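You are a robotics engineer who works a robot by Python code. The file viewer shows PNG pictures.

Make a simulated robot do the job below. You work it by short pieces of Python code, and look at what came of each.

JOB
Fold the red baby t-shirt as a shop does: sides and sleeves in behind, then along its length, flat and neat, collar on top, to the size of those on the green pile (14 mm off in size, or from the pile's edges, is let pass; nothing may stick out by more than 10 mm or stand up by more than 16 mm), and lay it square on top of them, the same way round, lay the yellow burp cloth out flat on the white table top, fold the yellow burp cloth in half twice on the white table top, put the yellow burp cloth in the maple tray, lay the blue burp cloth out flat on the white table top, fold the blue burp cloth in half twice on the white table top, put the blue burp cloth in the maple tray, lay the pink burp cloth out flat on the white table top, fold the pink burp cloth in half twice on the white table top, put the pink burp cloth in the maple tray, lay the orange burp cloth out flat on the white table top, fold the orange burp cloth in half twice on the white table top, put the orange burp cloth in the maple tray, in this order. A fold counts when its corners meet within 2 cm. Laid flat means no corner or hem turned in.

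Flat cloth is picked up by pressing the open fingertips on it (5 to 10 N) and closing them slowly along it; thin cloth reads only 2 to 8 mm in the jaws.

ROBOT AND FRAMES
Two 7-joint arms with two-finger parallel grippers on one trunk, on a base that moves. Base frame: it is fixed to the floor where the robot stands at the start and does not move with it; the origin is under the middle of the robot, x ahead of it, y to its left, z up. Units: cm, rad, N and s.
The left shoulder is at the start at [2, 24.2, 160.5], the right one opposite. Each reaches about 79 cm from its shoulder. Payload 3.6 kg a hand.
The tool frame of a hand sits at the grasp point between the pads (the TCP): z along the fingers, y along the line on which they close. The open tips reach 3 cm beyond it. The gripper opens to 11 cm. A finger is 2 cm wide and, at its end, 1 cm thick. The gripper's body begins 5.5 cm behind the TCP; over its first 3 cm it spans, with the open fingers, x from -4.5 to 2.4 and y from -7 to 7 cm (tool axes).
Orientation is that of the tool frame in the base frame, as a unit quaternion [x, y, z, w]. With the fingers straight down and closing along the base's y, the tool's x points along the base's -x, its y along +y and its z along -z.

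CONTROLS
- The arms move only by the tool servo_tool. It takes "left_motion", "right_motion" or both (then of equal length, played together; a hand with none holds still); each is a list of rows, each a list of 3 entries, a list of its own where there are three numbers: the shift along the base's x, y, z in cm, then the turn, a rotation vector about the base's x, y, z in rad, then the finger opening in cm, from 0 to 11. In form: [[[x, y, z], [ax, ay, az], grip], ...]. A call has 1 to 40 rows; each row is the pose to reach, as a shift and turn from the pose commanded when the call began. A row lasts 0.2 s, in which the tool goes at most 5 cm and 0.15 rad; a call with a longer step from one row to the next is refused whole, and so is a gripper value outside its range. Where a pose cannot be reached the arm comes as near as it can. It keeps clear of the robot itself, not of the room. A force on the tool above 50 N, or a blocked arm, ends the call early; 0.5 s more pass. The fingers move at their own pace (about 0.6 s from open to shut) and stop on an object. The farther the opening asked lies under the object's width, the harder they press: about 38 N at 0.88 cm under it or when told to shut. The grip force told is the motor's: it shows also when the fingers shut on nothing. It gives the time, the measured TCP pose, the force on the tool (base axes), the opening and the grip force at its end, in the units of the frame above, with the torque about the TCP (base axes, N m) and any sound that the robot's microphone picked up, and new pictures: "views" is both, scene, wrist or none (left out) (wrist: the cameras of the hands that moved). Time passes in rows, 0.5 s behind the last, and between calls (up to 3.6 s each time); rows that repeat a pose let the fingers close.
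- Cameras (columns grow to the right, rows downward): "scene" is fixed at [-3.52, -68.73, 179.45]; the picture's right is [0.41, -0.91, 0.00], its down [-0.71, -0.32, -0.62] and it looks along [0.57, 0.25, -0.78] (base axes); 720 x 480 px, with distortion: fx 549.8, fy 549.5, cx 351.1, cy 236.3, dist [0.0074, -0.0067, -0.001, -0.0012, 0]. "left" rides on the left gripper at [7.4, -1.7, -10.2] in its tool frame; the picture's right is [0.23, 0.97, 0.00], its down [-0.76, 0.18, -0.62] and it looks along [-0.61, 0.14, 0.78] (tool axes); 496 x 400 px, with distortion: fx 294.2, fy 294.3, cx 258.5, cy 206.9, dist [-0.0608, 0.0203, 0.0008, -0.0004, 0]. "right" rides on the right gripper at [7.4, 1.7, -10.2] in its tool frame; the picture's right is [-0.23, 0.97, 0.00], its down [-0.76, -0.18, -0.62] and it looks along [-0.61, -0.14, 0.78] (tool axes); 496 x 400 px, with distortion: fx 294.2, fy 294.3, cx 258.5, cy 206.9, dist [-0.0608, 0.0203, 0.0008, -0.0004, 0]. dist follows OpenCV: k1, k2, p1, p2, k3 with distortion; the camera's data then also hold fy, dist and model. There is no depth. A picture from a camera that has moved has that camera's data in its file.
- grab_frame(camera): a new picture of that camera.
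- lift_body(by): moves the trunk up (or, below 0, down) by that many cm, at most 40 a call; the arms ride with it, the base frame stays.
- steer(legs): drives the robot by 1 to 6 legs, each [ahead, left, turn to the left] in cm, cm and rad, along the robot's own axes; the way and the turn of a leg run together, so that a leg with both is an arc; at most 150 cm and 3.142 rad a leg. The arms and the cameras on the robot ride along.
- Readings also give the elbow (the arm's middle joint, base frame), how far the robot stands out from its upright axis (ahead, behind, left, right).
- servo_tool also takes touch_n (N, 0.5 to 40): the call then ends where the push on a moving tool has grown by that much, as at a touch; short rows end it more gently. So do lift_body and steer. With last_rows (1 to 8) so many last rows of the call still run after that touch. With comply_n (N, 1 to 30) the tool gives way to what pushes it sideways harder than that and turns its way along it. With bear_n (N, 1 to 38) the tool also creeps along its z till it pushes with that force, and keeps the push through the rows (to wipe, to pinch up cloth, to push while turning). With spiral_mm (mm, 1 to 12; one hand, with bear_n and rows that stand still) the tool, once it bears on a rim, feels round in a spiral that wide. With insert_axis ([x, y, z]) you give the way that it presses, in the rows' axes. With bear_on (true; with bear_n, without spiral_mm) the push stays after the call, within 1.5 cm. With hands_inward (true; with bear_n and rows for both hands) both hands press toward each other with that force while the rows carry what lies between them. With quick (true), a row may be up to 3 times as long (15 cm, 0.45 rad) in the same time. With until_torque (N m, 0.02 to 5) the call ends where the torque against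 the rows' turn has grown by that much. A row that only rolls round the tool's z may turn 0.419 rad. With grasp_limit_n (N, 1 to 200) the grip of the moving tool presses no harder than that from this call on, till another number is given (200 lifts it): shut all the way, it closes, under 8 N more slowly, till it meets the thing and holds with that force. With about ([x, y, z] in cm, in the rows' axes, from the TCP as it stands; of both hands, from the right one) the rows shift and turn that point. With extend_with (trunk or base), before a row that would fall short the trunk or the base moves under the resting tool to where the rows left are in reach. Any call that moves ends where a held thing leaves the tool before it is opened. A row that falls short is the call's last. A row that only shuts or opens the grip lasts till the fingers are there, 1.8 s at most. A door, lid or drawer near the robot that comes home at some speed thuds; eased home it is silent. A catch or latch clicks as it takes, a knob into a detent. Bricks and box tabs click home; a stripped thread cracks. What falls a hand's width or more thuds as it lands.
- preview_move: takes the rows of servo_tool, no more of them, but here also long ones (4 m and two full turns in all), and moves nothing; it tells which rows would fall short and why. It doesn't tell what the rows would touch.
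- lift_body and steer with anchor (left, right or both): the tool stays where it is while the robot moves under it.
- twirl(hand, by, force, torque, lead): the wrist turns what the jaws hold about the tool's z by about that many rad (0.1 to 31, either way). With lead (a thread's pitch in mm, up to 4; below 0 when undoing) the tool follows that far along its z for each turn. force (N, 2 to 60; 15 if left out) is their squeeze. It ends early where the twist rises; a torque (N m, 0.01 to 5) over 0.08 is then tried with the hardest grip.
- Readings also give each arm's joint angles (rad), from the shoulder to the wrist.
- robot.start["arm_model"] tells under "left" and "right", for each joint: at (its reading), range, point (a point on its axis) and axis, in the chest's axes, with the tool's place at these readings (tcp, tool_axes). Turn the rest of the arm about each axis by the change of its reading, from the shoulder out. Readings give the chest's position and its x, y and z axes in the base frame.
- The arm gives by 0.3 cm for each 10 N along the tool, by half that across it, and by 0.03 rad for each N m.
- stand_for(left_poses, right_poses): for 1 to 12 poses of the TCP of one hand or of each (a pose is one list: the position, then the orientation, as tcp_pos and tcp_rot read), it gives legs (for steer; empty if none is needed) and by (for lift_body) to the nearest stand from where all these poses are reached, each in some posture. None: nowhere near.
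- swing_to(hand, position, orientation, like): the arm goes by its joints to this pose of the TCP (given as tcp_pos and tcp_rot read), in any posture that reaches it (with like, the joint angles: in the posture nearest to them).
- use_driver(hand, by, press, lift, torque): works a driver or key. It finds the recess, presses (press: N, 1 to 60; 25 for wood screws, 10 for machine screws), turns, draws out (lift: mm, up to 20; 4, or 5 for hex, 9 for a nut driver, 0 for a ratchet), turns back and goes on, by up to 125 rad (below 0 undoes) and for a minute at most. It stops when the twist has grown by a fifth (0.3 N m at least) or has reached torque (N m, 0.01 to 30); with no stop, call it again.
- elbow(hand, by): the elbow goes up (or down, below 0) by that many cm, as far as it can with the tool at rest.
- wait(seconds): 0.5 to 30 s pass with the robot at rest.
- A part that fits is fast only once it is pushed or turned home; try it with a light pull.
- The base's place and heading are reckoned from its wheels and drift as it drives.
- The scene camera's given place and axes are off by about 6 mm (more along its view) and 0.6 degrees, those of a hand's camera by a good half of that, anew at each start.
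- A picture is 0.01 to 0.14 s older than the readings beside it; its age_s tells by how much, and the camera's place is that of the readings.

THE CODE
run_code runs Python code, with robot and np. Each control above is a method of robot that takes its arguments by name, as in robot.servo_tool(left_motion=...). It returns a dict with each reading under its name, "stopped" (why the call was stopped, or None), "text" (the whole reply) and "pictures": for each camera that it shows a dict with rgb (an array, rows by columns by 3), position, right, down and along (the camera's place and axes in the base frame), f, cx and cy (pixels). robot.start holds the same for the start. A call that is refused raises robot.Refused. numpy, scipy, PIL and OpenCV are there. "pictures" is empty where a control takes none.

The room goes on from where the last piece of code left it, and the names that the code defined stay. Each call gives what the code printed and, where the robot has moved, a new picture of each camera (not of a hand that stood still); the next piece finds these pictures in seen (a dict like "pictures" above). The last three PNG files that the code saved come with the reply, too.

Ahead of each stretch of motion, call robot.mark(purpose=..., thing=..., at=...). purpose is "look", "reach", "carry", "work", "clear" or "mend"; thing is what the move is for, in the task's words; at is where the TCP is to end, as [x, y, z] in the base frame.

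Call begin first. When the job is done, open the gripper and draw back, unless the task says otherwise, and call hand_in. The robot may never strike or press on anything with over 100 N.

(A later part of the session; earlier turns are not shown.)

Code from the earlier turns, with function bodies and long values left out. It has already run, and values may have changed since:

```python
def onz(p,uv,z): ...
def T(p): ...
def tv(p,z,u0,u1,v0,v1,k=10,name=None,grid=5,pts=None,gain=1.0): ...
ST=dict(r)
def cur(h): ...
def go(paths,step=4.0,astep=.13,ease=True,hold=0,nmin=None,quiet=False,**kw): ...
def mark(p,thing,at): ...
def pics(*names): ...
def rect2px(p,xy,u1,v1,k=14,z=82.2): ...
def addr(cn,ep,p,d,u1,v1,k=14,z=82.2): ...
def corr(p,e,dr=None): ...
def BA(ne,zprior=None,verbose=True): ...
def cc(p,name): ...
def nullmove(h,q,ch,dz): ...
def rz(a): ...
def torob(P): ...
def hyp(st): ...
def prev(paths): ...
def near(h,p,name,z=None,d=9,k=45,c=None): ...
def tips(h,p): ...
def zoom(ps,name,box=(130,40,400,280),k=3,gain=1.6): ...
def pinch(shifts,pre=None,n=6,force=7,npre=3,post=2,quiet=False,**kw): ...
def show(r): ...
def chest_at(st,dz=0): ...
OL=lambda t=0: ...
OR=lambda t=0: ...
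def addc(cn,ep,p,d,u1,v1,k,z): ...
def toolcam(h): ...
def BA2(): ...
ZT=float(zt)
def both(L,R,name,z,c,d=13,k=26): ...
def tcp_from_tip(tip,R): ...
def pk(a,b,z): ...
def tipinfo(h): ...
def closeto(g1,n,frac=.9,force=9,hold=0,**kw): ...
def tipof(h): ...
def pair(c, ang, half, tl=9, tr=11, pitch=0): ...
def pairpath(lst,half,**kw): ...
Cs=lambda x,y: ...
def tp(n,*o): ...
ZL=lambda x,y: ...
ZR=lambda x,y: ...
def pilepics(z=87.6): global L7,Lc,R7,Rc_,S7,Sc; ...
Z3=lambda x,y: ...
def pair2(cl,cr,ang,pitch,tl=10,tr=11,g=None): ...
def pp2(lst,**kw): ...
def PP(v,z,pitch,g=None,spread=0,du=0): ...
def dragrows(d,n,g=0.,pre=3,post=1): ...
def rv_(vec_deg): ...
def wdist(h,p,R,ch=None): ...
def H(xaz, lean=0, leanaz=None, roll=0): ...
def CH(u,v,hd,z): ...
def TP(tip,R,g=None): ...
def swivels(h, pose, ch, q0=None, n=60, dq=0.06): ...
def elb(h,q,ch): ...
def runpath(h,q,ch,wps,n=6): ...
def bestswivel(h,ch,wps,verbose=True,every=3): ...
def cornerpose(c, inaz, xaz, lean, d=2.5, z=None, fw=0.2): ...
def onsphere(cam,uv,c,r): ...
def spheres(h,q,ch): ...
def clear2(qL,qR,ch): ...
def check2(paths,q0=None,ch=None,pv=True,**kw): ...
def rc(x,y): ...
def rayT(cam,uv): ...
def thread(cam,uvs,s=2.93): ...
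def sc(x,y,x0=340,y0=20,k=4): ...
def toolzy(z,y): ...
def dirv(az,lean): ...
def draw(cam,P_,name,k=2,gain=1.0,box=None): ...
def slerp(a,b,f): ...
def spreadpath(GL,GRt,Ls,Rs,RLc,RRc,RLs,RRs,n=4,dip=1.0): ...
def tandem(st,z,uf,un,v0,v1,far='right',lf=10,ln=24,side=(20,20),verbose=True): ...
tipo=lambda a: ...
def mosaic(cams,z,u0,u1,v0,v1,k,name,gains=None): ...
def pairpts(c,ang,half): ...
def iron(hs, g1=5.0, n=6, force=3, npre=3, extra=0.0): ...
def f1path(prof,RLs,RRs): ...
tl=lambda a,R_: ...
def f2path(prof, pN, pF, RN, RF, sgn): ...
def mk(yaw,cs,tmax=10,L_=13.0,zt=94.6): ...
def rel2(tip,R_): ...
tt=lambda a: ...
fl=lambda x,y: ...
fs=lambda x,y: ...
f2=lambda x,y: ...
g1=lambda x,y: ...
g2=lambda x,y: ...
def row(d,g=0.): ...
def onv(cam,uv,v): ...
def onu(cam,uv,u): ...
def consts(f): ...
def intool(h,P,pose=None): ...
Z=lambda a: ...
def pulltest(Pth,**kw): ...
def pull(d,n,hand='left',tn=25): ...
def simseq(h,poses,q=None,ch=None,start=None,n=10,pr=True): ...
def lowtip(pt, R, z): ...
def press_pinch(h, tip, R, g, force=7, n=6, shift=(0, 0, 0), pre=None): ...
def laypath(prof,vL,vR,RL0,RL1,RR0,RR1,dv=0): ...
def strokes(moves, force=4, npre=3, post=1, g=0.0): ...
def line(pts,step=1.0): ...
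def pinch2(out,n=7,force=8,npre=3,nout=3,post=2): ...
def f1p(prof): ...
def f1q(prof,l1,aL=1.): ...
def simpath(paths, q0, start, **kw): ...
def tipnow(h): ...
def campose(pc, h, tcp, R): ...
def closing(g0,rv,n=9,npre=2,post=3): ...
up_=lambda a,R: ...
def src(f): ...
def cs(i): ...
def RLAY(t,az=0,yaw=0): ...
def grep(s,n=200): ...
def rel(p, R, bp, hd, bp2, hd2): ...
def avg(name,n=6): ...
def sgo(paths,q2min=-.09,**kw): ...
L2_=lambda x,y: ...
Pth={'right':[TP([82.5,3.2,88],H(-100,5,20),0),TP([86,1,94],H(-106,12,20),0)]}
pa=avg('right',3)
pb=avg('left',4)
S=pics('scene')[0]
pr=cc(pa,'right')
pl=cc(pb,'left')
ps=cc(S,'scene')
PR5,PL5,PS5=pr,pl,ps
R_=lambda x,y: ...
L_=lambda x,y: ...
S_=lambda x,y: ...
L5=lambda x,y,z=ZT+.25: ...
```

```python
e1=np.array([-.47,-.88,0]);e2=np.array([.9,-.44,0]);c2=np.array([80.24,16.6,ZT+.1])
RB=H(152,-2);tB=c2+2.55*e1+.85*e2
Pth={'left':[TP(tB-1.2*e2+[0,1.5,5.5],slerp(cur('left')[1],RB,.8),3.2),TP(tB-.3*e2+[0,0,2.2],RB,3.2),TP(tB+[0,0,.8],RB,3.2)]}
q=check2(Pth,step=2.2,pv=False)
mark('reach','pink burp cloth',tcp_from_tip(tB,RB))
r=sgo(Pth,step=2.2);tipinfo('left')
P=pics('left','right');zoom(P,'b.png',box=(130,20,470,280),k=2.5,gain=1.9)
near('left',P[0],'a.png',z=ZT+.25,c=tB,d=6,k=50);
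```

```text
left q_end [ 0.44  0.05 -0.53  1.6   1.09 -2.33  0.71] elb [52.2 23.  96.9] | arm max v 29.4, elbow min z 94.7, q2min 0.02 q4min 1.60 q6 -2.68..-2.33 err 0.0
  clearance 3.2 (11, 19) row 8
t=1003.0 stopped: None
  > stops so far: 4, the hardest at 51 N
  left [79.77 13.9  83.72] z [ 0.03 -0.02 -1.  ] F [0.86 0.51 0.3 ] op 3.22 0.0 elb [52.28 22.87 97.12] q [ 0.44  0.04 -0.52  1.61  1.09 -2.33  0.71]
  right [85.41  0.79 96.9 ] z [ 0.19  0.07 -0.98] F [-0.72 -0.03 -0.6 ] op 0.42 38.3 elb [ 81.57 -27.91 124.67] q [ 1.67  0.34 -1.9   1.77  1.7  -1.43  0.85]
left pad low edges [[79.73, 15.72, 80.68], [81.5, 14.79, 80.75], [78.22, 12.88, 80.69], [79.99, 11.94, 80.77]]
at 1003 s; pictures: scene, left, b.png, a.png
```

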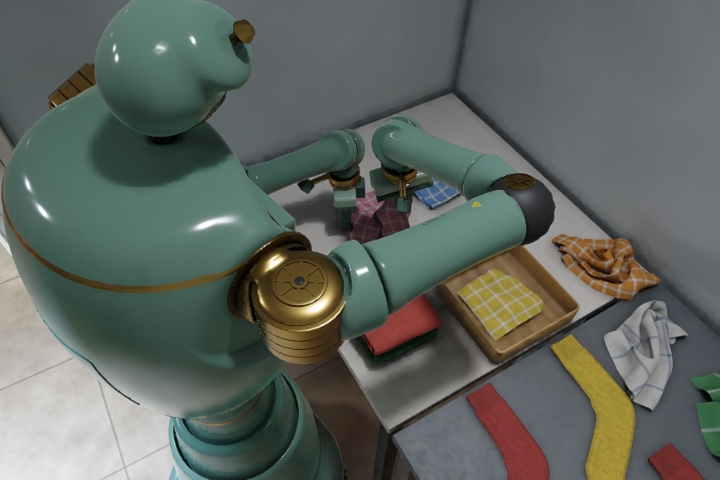

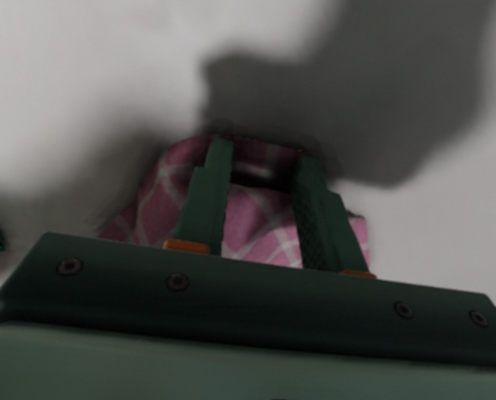

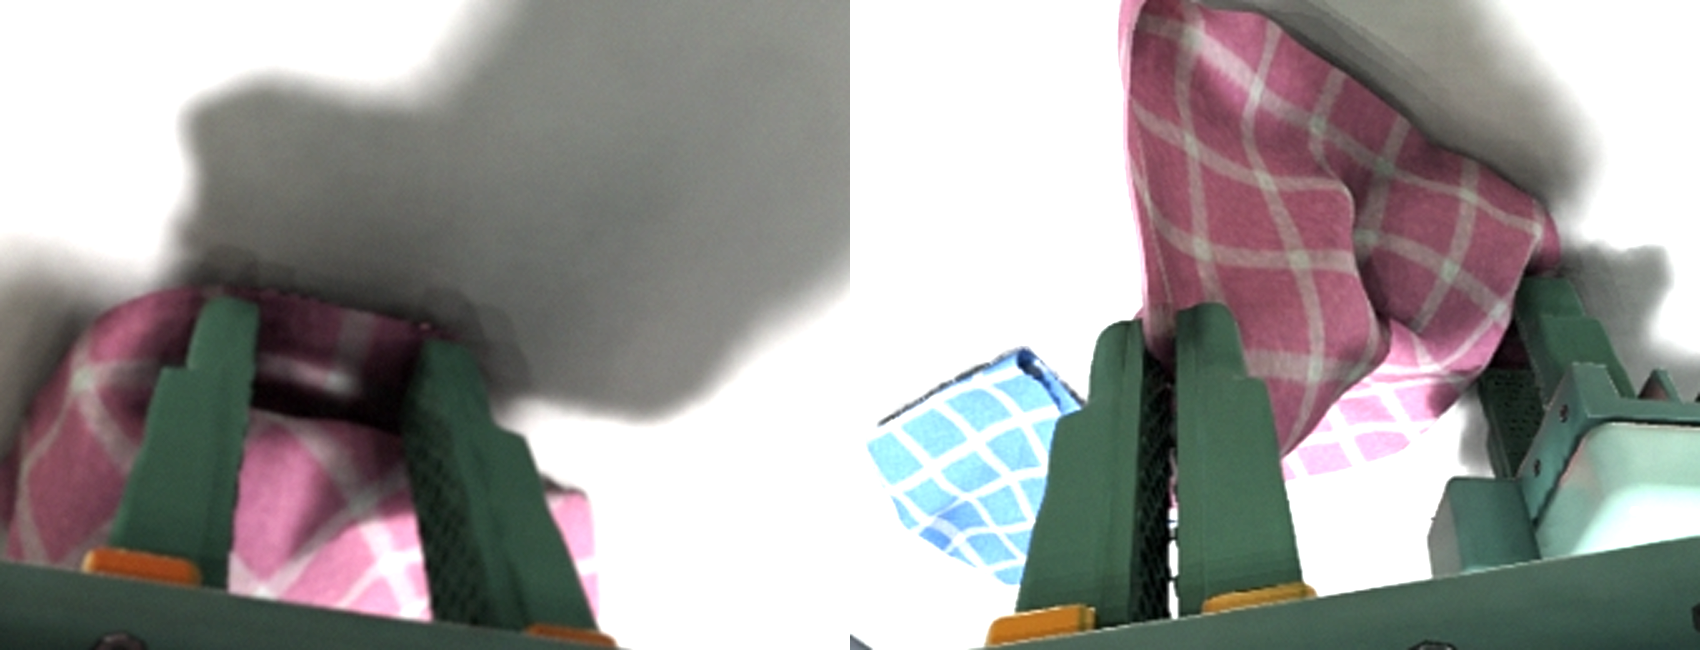

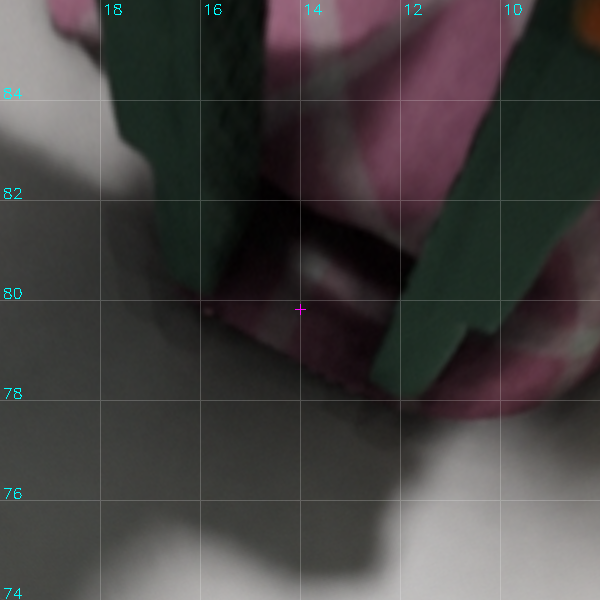

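```python
go({'left':[TP(tB+.15*e2+[0,0,.1],RB,3.2)]},step=.8,quiet=True)
r=pinch({'left':[0,0,0]},n=7,force=8,npre=3,post=2);tipinfo('left');print(r['left_torque'])
P=pics('left','right');zoom(P,'b.png',box=(130,20,470,280),k=2.5,gain=1.9)
```

```text
t=1007.9 stopped: None
  > stops so far: 4, the hardest at 51 N
  left [79.79 13.9  83.18] z [ 0.03 -0.02 -1.  ] F [-0.04 -0.28  8.8 ] op 0.16 37.9 elb [52.36 23.31 97.06] q [ 0.44  0.05 -0.54  1.58  1.06 -2.29  0.68]
  right [85.44  0.78 96.89] z [ 0.19  0.07 -0.98] F [ 0.04  0.28 -0.1 ] op 0.42 37.8 elb [ 81.57 -27.91 124.67] q [ 1.67  0.34 -1.9   1.78  1.7  -1.43  0.85]
left pad low edges [[79.04, 14.4, 80.15], [80.81, 13.46, 80.22], [78.97, 14.26, 80.15], [80.73, 13.31, 80.22]]
[0.02, 0.03, -0.03]
at 1008 s; pictures: scene, left, b.png
```

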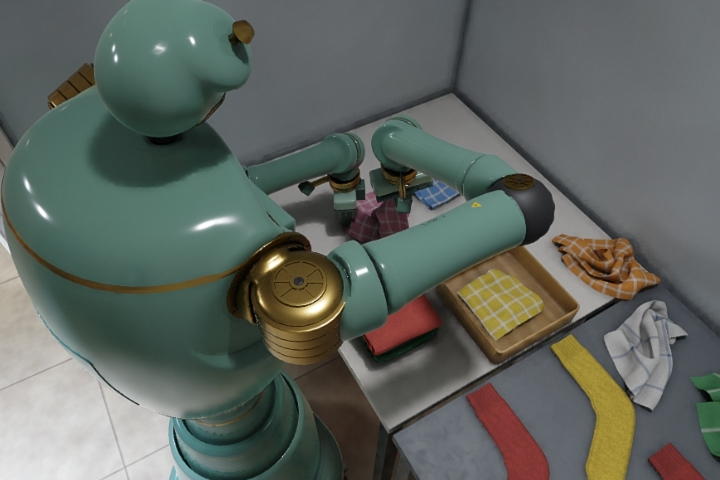

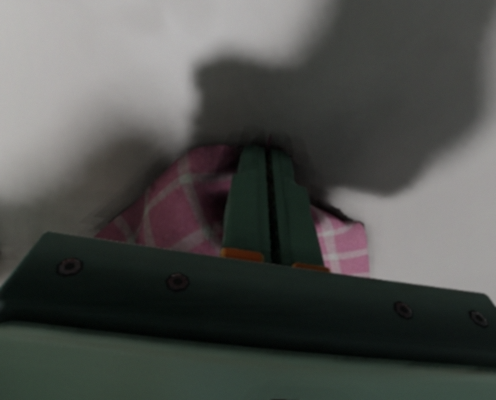

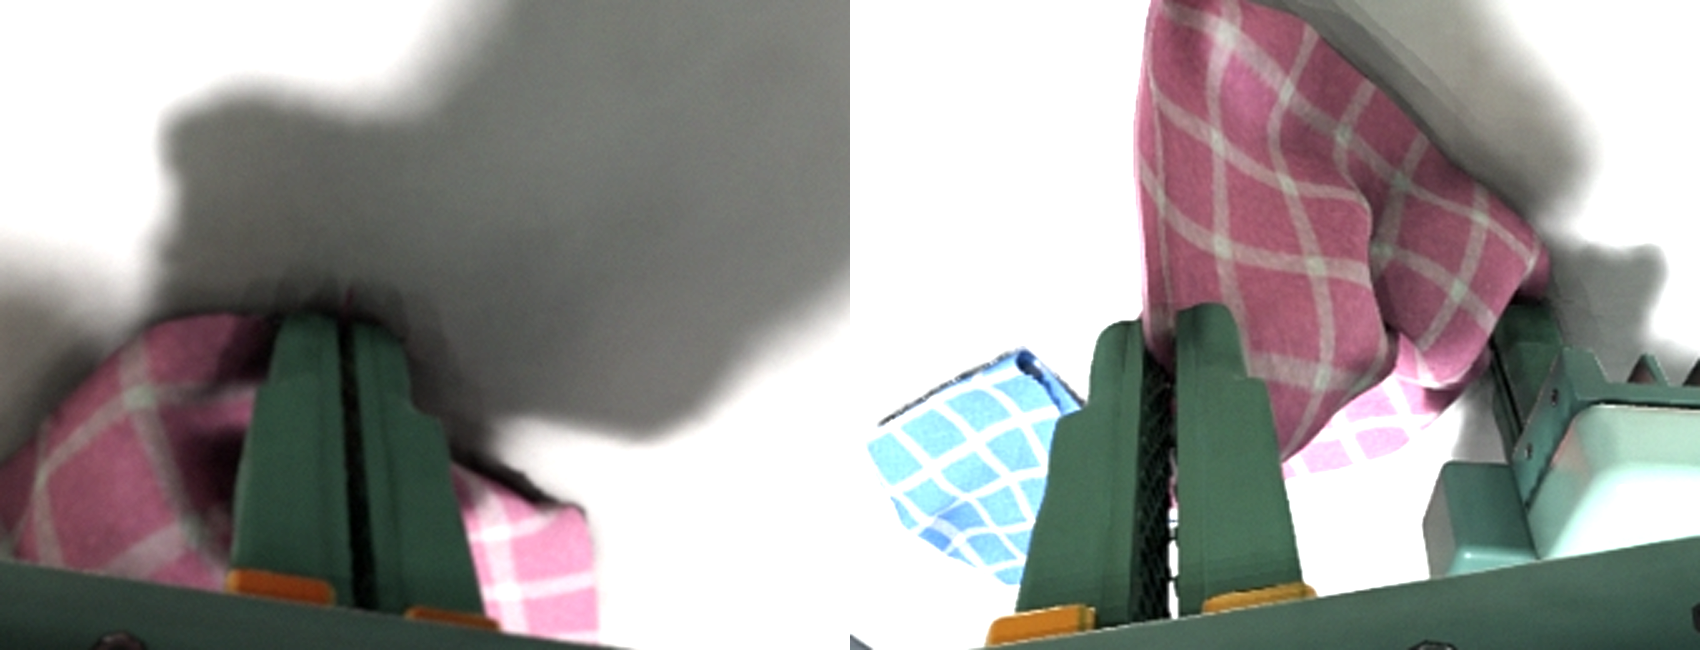

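```python
Pth={'left':[TP([79.3,14.8,82],H(152,3,-10),0),TP([78,19.5,84.5],H(154,10,-10),0),TP([77.5,24.5,86],H(156,16,-10),0)],
     'right':[TP([85.8,1.5,94],H(-106,12,20),0),TP([85,3.5,93.8],H(-106,12,20),0),TP([84.5,5.5,93.3],H(-106,10,20),0)]}
q=check2(Pth,step=2,pv=False)
mark('work','pink burp cloth',Pth['left'][-1][0])
r=sgo(Pth,step=2)
pa=avg('right',3);pb=avg('left',4);S=pics('scene')[0];pr=cc(pa,'right');pl=cc(pb,'left');ps=cc(S,'scene')
zoom([pa],'a_right.png',box=(0,0,496,280),k=3,gain=1.5)
zoom([pb],'a_left.png',box=(0,0,496,280),k=3,gain=1.7)
zoom([S],'a_scene.png',box=(300,140,480,270),k=6,gain=1.4)
```

```text
left q_end [ 0.26  0.31 -0.29  2.    1.16 -2.21  0.58] elb [45.1 30.2 96.3] | arm max v 36.2, elbow min z 96.0, q2min 0.05 q4min 1.61 q6 -2.40..-2.21 err 0.0
  right q_end [ 1.65  0.19 -1.89  1.65  1.77 -1.45  0.87] elb [ 81.2 -23.3 124. ] | arm max v 11.0, elbow min z 124.0, q2min 0.19 q4min 1.65 q6 -1.45..-1.43 err 0.0
  clearance 3.2 (11, 19) row 0
t=1010.5 stopped: None
  > stops so far: 4, the hardest at 51 N
  left [76.64 24.83 88.55] z [ 0.27 -0.04 -0.96] F [0.16 0.12 0.4 ] op 0.16 38.2 elb [44.88 30.36 96.43] q [ 0.26  0.32 -0.3   2.    1.15 -2.2   0.57]
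  right [83.87  5.38 96.33] z [ 0.17  0.06 -0.98] F [-0.7   0.61  0.2 ] op 0.42 38.0 elb [ 81.68 -22.98 124.02] q [ 1.65  0.19 -1.89  1.66  1.76 -1.45  0.89]
at 1011 s; pictures: scene, right, left, a_right.png, a_left.png, a_scene.png
```

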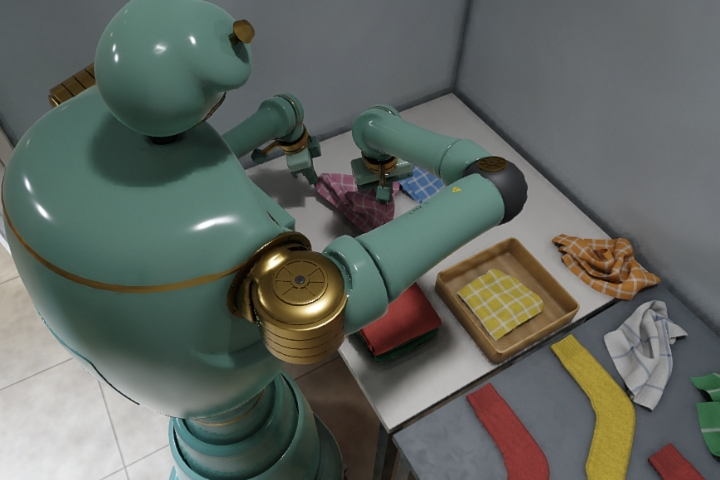

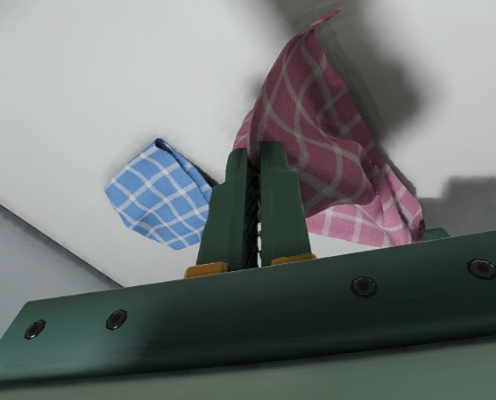

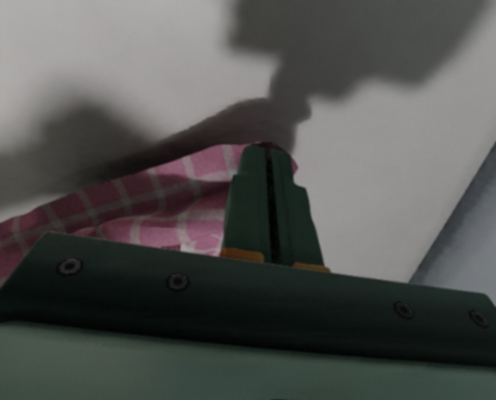

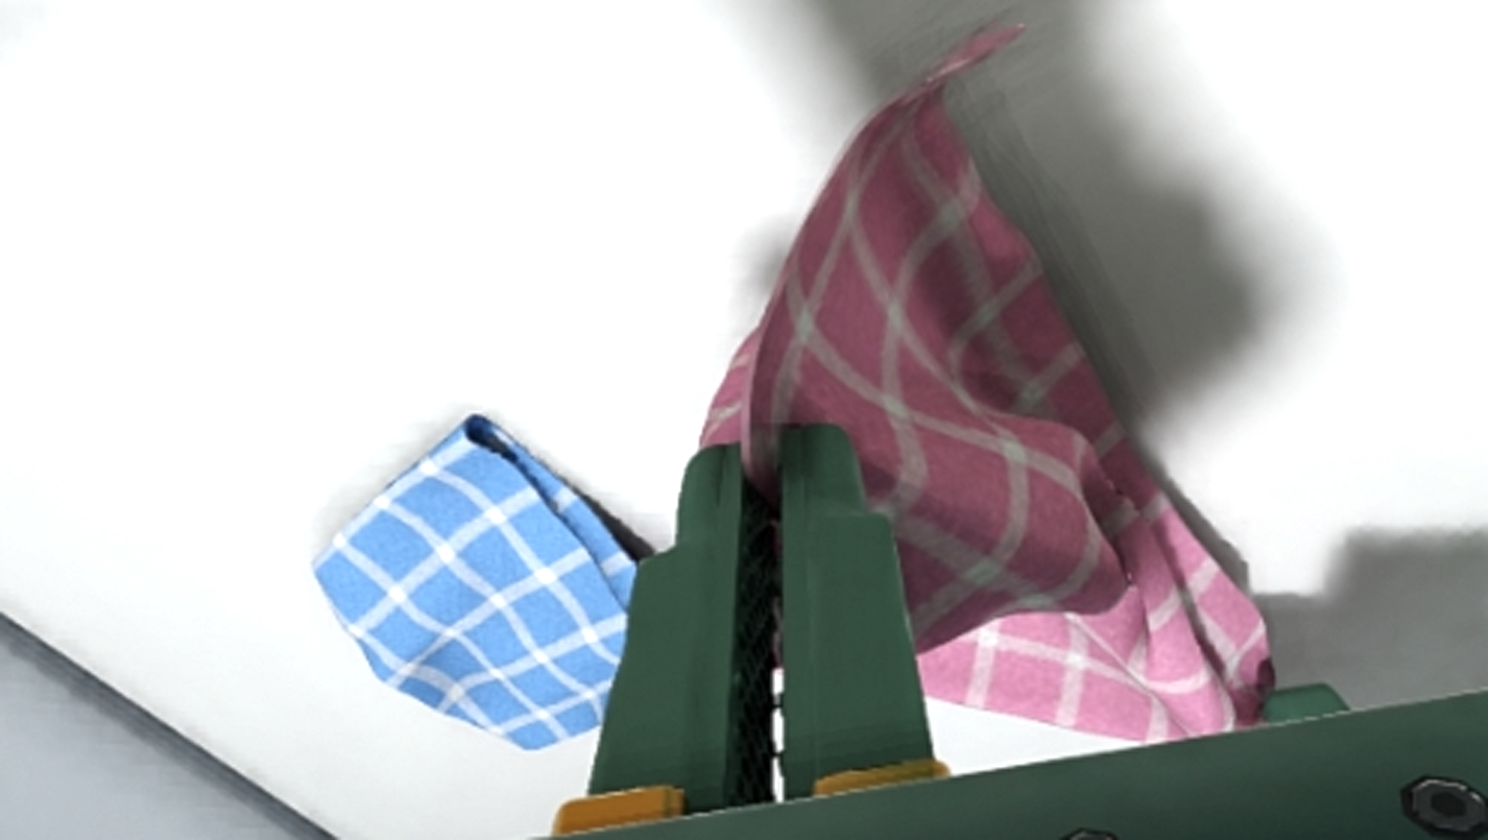

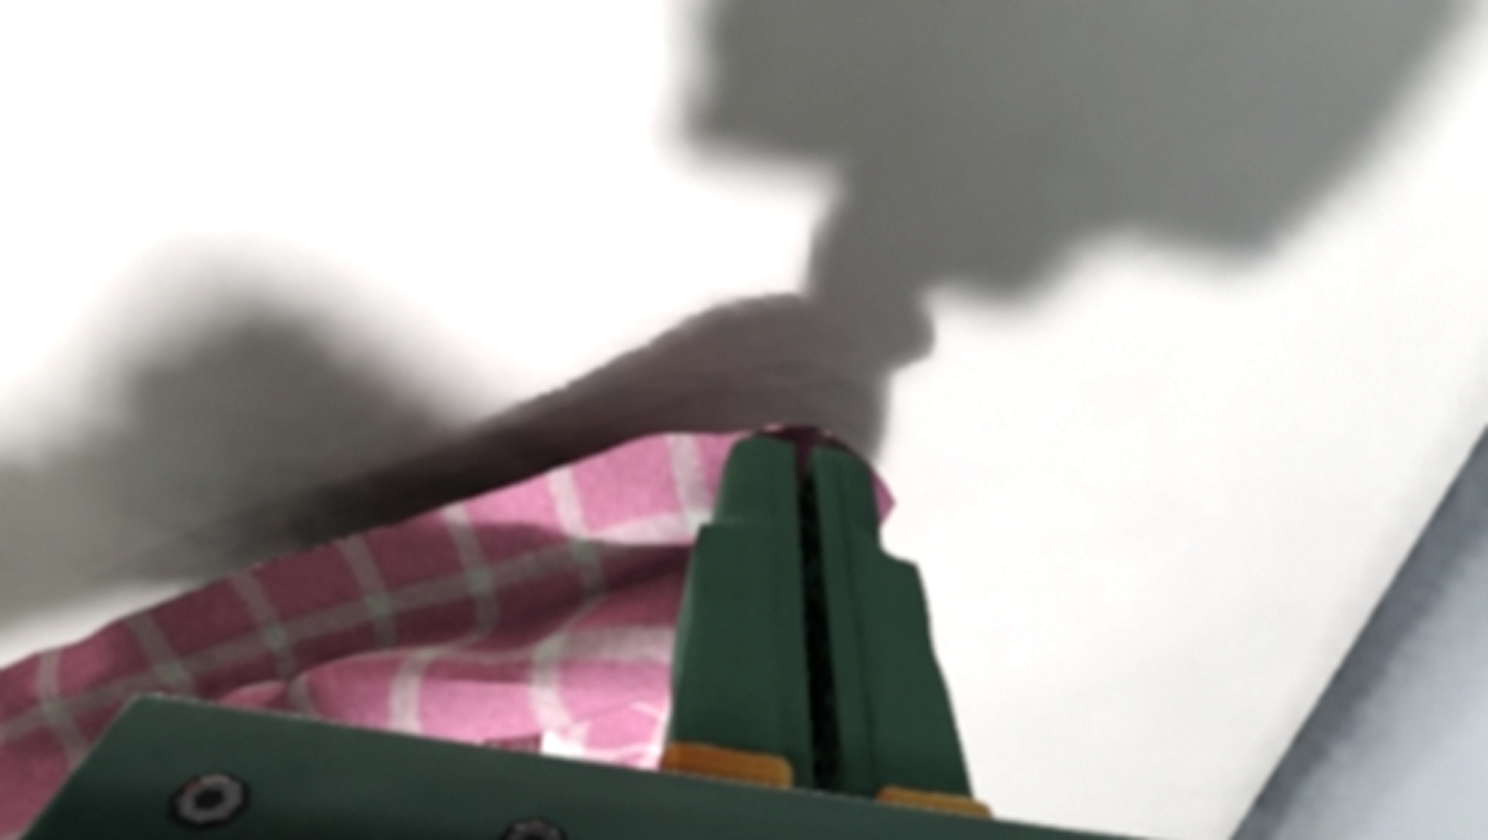

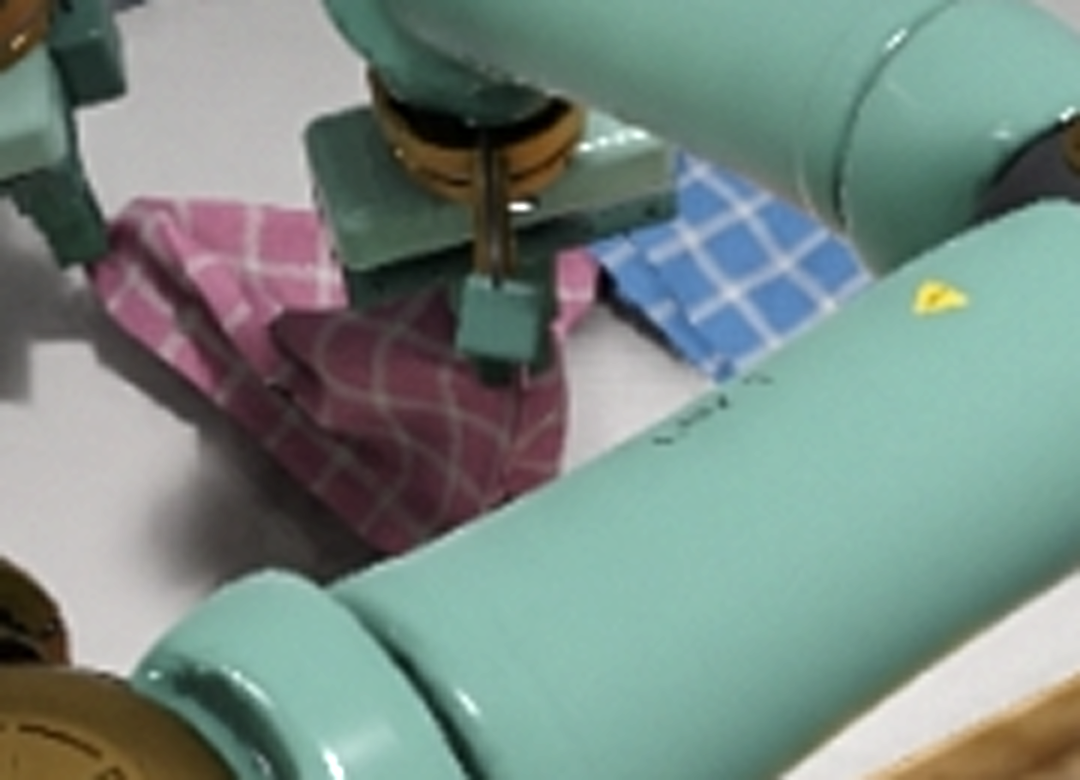

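```python
print(tipnow('left'),tipnow('right'),ST['left_opening'],ST['right_opening'])
pa=avg('right',3);pb=avg('left',3);pr=cc(pa,'right');pl=cc(pb,'left')
for z in (81,82,83,84,85): print(z,T(onz(pr,(341,9),z)))
tp('x8',(pr,(945/3,218/3)),(pl,(172/3,672/3)));tp('x7',(pr,(985/3,312/3)),(pl,(275/3,638/3)))
tv(pr,ZT+1,74,116,-4,32,22,'m.png',grid=2,gain=1.4);
```

```text
[77.44 24.7  85.66] [84.38  5.55 93.38] 0.16 0.42
81 [78.76  3.99 81.  ]
82 [78.76  3.76 82.  ]
83 [78.76  3.53 83.  ]
84 [78.77  3.3  84.  ]
85 [78.77  3.07 85.  ]
x8 [82.28  6.82 83.29] [0.66, 0.66]
x7 [82.31  9.82 82.62] [0.6, 0.6]
at 1011 s; pictures: m.png
```

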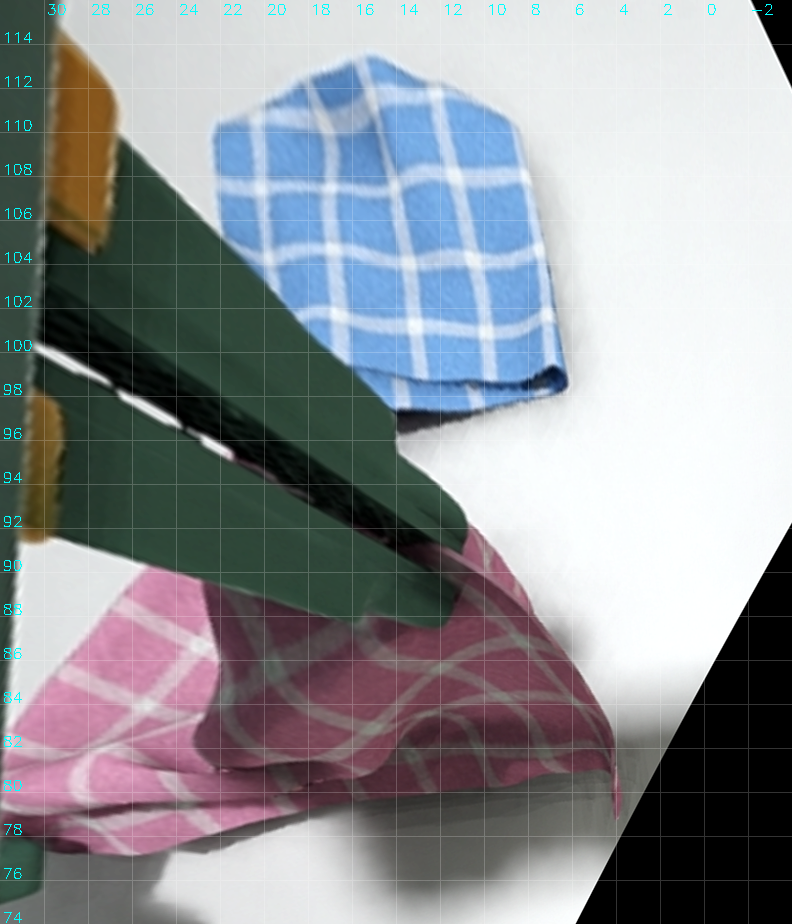

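```python
Pth={'right':[TP([84.8,5,90.8],H(-104,8,20),0),TP([86.8,3.8,87.3],H(-100,4,20),0),TP([89,3,84],H(-96,0),0),TP([89.5,3,82.3],H(-94,0),0)]}
mark('work','pink burp cloth',Pth['right'][-1][0])
r=sgo(Pth,step=1.8)
pa=avg('right',3);pb=avg('left',3);S=pics('scene')[0];pr=cc(pa,'right');pl=cc(pb,'left');ps=cc(S,'scene')
zoom([pa,pb],'a_right.png',box=(0,0,496,280),k=2,gain=1.6)
zoom([S],'a_scene.png',box=(300,140,480,270),k=5,gain=1.4)
```

```text
t=1013.1 stopped: None
  > stops so far: 4, the hardest at 51 N
  left [76.64 24.78 88.53] z [ 0.27 -0.05 -0.96] F [-0.07 -1.42 -0.1 ] op 0.16 38.0 elb [44.88 30.36 96.43] q [ 0.26  0.32 -0.3   2.    1.16 -2.2   0.57]
  right [89.5   3.01 85.29] z [-0. -0. -1.] F [0.21 1.4  0.8 ] op 0.4 38.2 elb [ 79.65 -21.63 115.51] q [ 1.37  0.12 -1.83  1.12  1.82 -1.4   0.18]
at 1013 s; pictures: scene, right, a_right.png, a_scene.png
```

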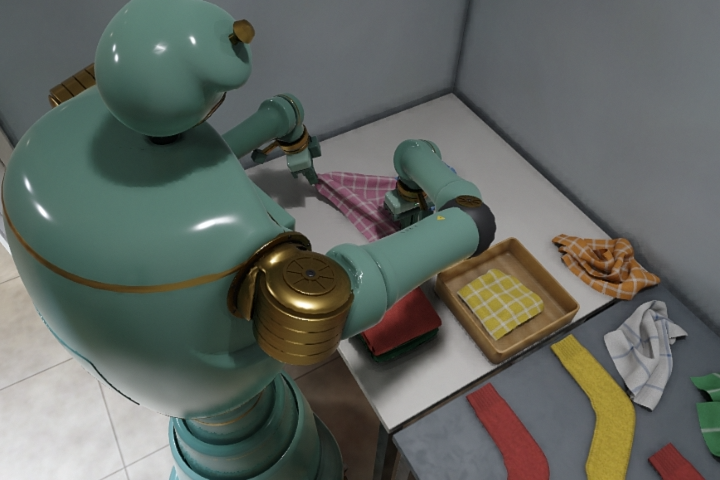

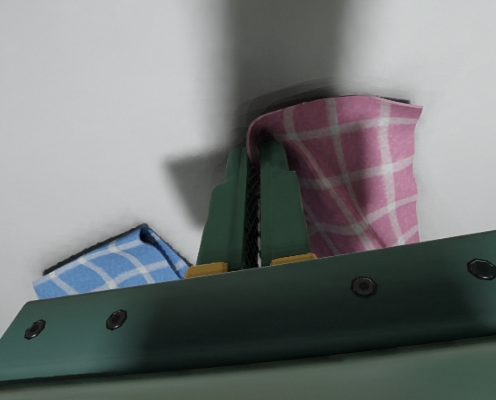

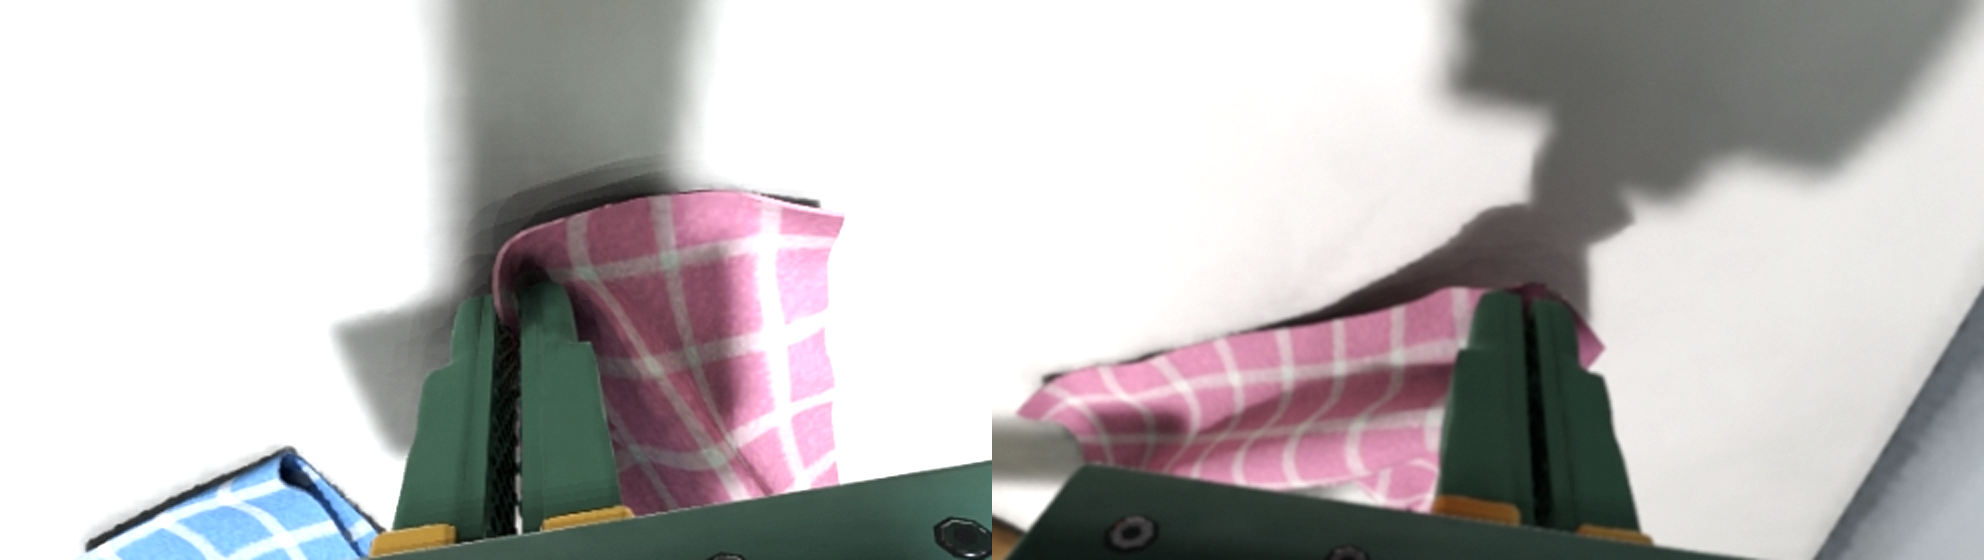

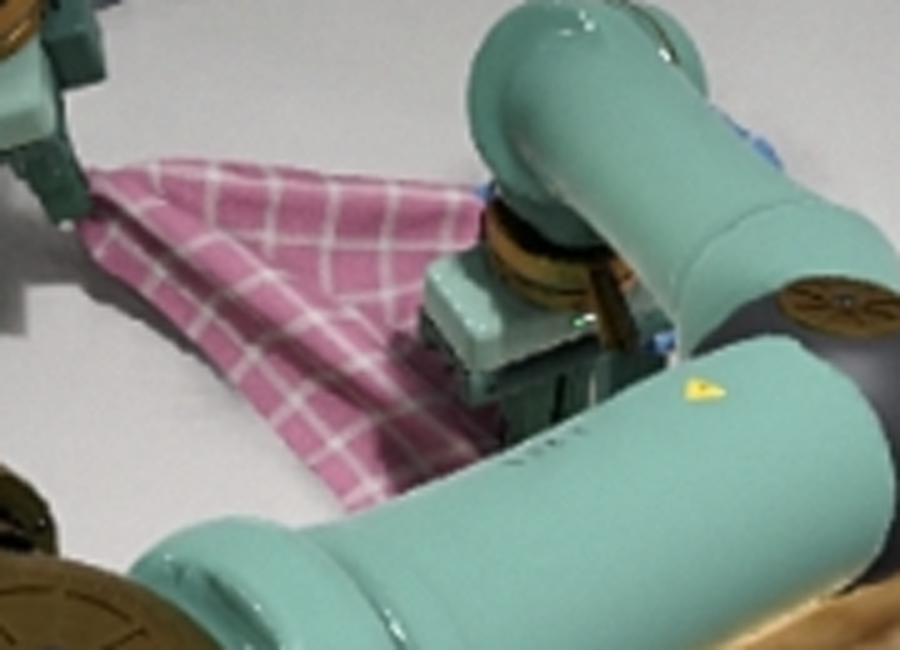

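```python
c1=T(onz(pr,(421.5,108.5),ZT+.6));print(c1,T(onz(pr,(410,103),ZT)))
tR=tipnow('right');tLp=tipnow('left');R0=cur('right')[1];RL0=cur('left')[1]
mark('clear','pink burp cloth',cur('right')[0]+[0,0,3])
sgo({'right':[TP(tR+[.4,.5,-.6],R0,0),TP(tR+[1.1,.5,-.4],R0,1.9),TP(tR+[1.1,.5,2],R0,3.2)],'left':[TP(tLp+[0,-.4,-.8],RL0,0),TP(tLp+[0,-.7,-1.8],RL0,0),TP(tLp+[0,-.8,-2.3],RL0,0)]},step=1,quiet=True)
RA3=H(-92,0)
mark('reach','pink burp cloth',[c1[0]+2.6,c1[1]+1.2,83.1])
r=sgo({'right':[TP([88,3,86.3],RA3,3.2),TP([c1[0]+3,c1[1]+1.2,84.5],RA3,3.2)]},step=2.2)
pa=avg('right',3);pr=cc(pa,'right');zoom([pa],'b.png',box=(0,0,496,280),k=2,gain=1.6)
near('right',pa,'a.png',z=ZT+.3,c=c1,d=7,k=50);
```

```text
[81.02  3.45 80.54] [81.35  3.28 79.94]
t=1016.9 stopped: None
  > stops so far: 4, the hardest at 51 N
  left [76.68 24.09 86.19] z [ 0.27 -0.05 -0.96] F [-0.52 -0.14 -0.6 ] op 0.16 38.2 elb [44.48 30.11 96.31] q [ 0.23  0.32 -0.34  1.95  1.05 -2.06  0.5 ]
  right [84.03  4.81 87.39] z [-0. -0. -1.] F [-0.38 -0.16  0.2 ] op 3.23 0.0 elb [ 79.92 -21.8  117.4 ] q [ 1.44  0.14 -1.89  1.38  1.81 -1.42  0.4 ]
at 1017 s; pictures: scene, right, left, b.png, a.png
```

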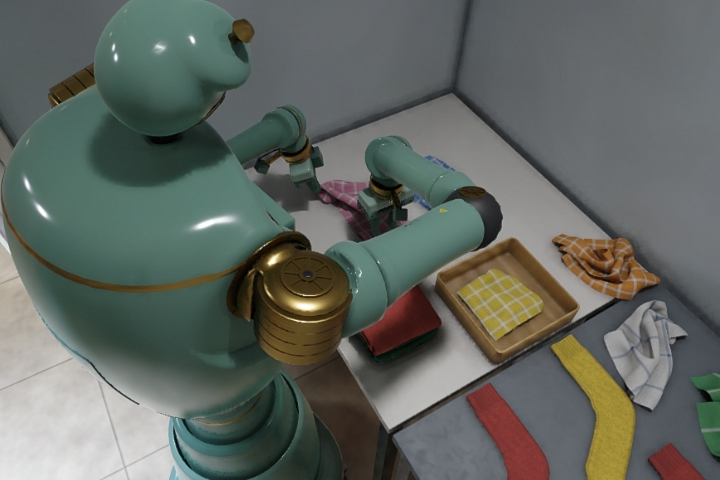

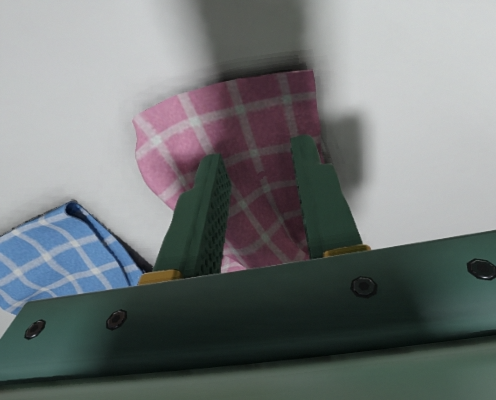

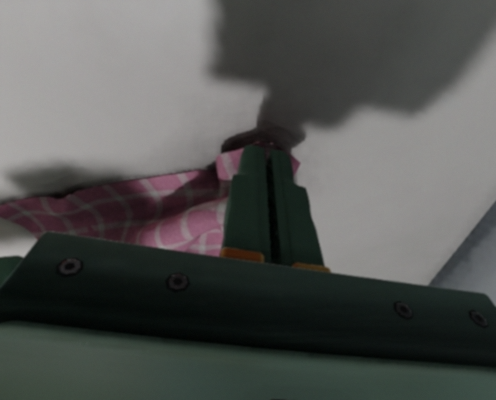

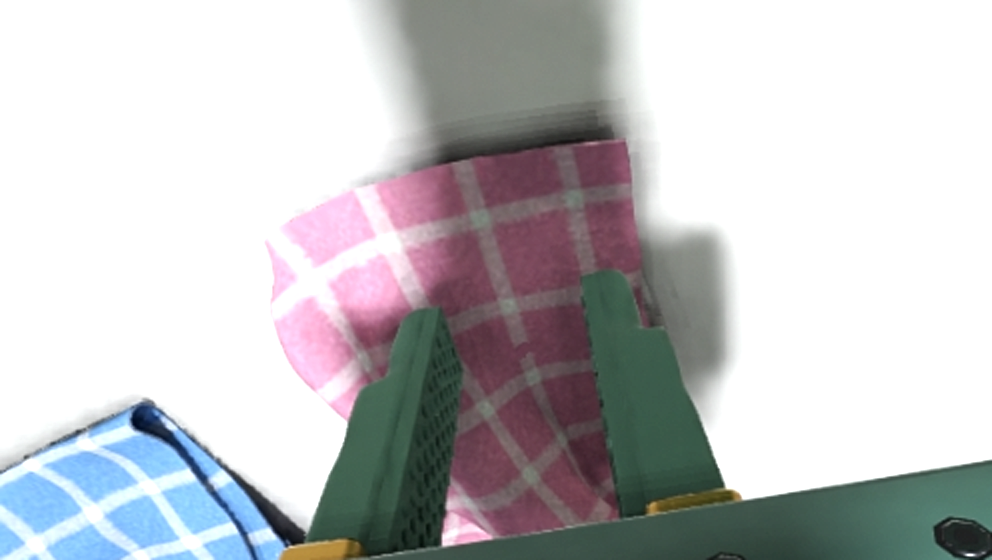

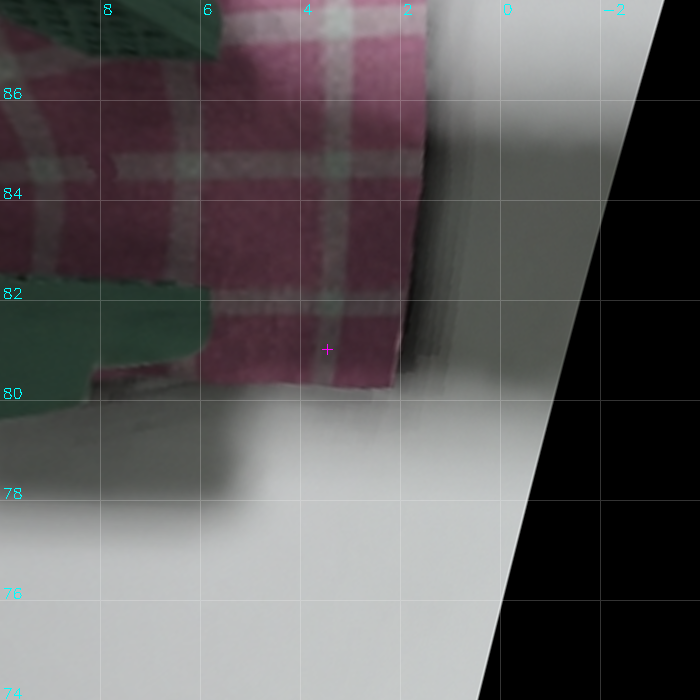

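```python
tA=np.array([82.9,3.35,ZT+.15])
go({'right':[TP(tA+[.2,.2,1.8],RA3,3.2),TP(tA+[0,0,.1],RA3,3.2)]},step=1.5,quiet=True);tipinfo('right')
r=pinch({'right':[0,0,0]},n=7,force=8,npre=3,post=2);tipinfo('right');print(r['right_torque'])
P=pics('right');zoom(P,'b.png',box=(130,20,470,280),k=2.5,gain=1.9)
```

```text
right pad low edges [[81.16, 2.32, 80.36], [81.24, 4.32, 80.36], [84.39, 2.19, 80.36], [84.47, 4.19, 80.36]]
t=1022.8 stopped: None
  > stops so far: 4, the hardest at 51 N
  left [76.64 24.07 86.21] z [ 0.27 -0.05 -0.96] F [-0.38  0.34 -0.1 ] op 0.16 38.4 elb [44.48 30.11 96.31] q [ 0.23  0.32 -0.34  1.95  1.05 -2.06  0.5 ]
  right [82.84  3.43 83.14] z [ 0.01  0.   -1.  ] F [-0.1 -0.2  9. ] op 0.24 38.2 elb [ 79.43 -22.3  114.66] q [ 1.35  0.15 -1.92  1.37  1.69 -1.34  0.39]
right pad low edges [[82.72, 2.44, 80.14], [82.78, 4.44, 80.14], [82.96, 2.43, 80.14], [83.02, 4.43, 80.15]]
[0.01, -0.06, -0.01]
at 1023 s; pictures: scene, right, b.png
```

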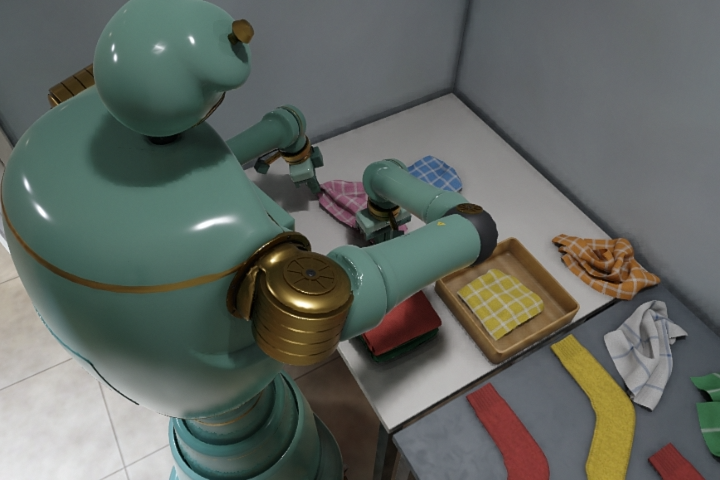

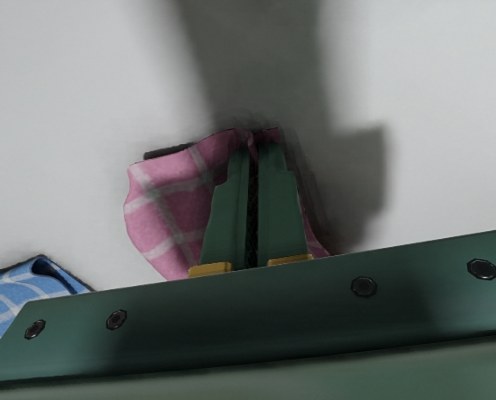

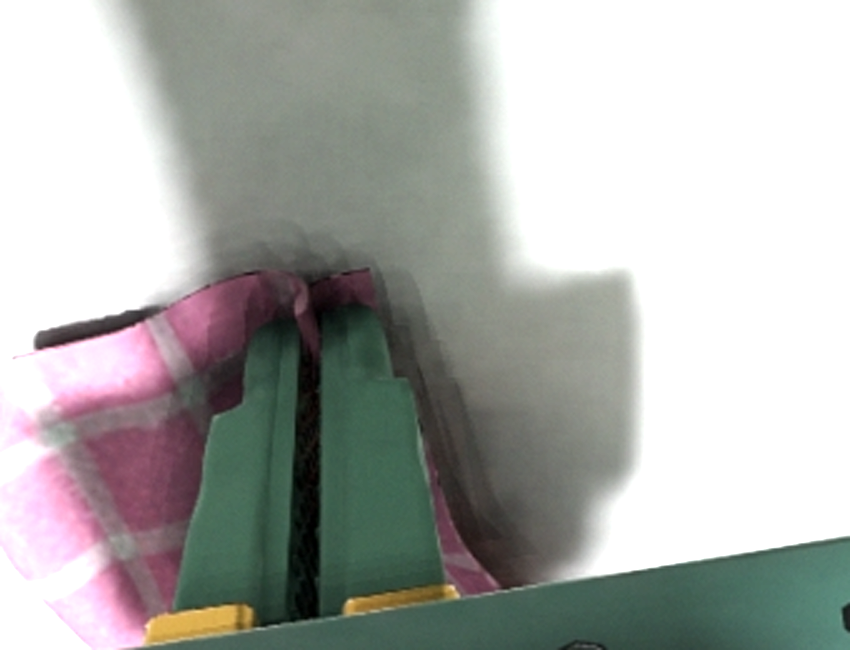

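```python
tLp=tipnow('left');tR=tipnow('right');RL0=cur('left')[1];RR0=cur('right')[1];print(tLp,tR,np.linalg.norm(tLp-tR))
RLt=H(176,42,3);RRt=H(-90,32,5)
PU={'left':[TP(tLp+[.8,0,2],slerp(RL0,RLt,.08),0),TP([86,23.6,93],slerp(RL0,RLt,.5),0),TP([93,23.3,100.5],slerp(RL0,RLt,.85),0),TP([97.5,23,105.3],RLt,0)],
    'right':[TP(tR+[0,0,2.5],slerp(RR0,RRt,.05),0),TP([87.5,2.5,91.5],slerp(RR0,RRt,.5),0),TP([93,1.7,98.8],slerp(RR0,RRt,.85),0),TP([97.5,1.4,103.5],RRt,0)]}
q=check2(PU,step=2.8)
simseq('left',[TP([90,26,98],H(176,36,3)),TP([80,28,88],H(172,28,-5)),TP([73.5,28,81.5],H(172,22,-10))],q=q['left'])
simseq('right',[TP([90,4,96],H(-92,26,5)),TP([80,6,87],H(-95,18,0)),TP([73,6,81.3],H(-98,10,0))],q=q['right']);
```

```text
[77.46 23.93 83.33] [82.87  3.44 80.14] 21.432261161433885
13 rows: every row is in reach
  left q_end [ 0.79  0.08 -0.31  1.72  0.84 -2.    0.75] elb [ 60.7  26.5 103.4] | arm max v 36.2, elbow min z 96.2, q2min 0.08 q4min 1.72 q6 -2.12..-2.00 err 0.0
  right q_end [ 1.8   0.32 -1.86  1.64  1.56 -1.52  0.54] elb [ 81.2 -27.4 129. ] | arm max v 8.3, elbow min z 115.5, q2min 0.16 q4min 1.40 q6 -1.52..-1.35 err 0.0
  clearance 8.5 (13, 19) row 2
   l [ 88.2  25.9 100.4] q [ 0.54  0.18 -0.25  1.92  0.92 -2.06  0.74] elb [54. 28. 99.] maxv 34.3 marg 0.49 q4min 1.75 err 0.0
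   l [78.6 28.1 90.6] q [ 0.2   0.33 -0.17  2.04  0.99 -1.91  0.59] elb [43. 31. 96.] maxv 36.8 marg 0.47 q4min 1.94 err 0.0
   l [72.4 28.2 84.3] q [-0.    0.37 -0.15  2.05  0.96 -1.79  0.51] elb [37. 31. 96.] maxv 36.9 marg 0.46 q4min 2.05 err 0.0
   r [88.7  3.9 98.7] q [ 1.7   0.22 -1.92  1.71  1.53 -1.53  0.77] elb [ 81. -24. 126.] maxv 8.6 marg 0.62 q4min 1.65 err 0.0
   r [79.1  6.  89.9] q [ 1.53  0.06 -2.01  1.7   1.51 -1.53  1.01] elb [ 80. -19. 120.] maxv 11.2 marg 0.46 q4min 1.70 err 0.0
   r [72.5  6.  84.3] q [ 1.38  0.01 -2.04  1.69  1.47 -1.47  1.1 ] elb [ 79. -18. 116.] maxv 11.5 marg 0.41 q4min 1.69 err 0.0
at 1023 s; pictures: scene
```

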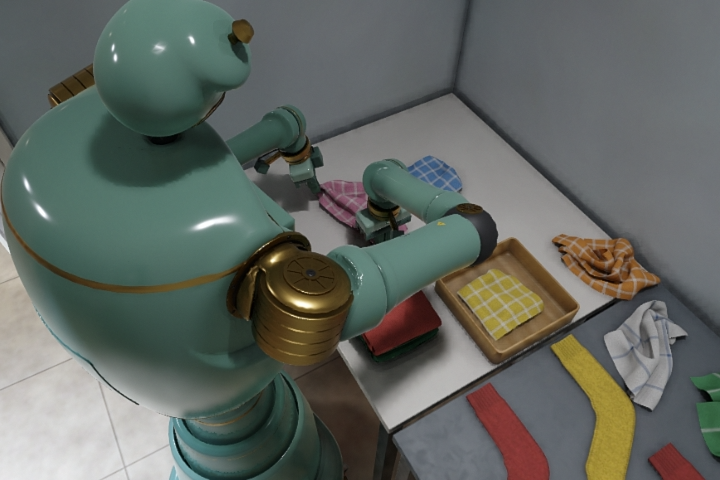

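```python
mark('work','pink burp cloth',PU['right'][-1][0])
r=sgo(PU,step=2.4)
pa=avg('right',3);pb=avg('left',3);S=avg('scene',3);pr=cc(pa,'right');pl=cc(pb,'left');ps=cc(S,'scene')
zoom([pb,pa],'a_right.png',box=(0,0,496,280),k=2,gain=1.6)
zoom([S],'a_scene.png',box=(340,80,500,270),k=6,gain=1.4)
```

```text
t=1026.3 stopped: None
  > stops so far: 4, the hardest at 51 N
  left [ 95.69  22.69 107.62] z [ 0.67  0.03 -0.74] F [ 0.37 -0.84  0.4 ] op 0.16 38.4 elb [ 60.78  26.71 103.47] q [ 0.8   0.08 -0.32  1.72  0.84 -2.01  0.76]
  right [ 95.93   1.14 106.03] z [ 0.52  0.04 -0.85] F [-0.78 -0.45  0.5 ] op 0.24 37.8 elb [ 81.37 -27.79 128.96] q [ 1.79  0.33 -1.84  1.65  1.56 -1.54  0.54]
at 1027 s; pictures: scene, right, left, a_right.png, a_scene.png
```

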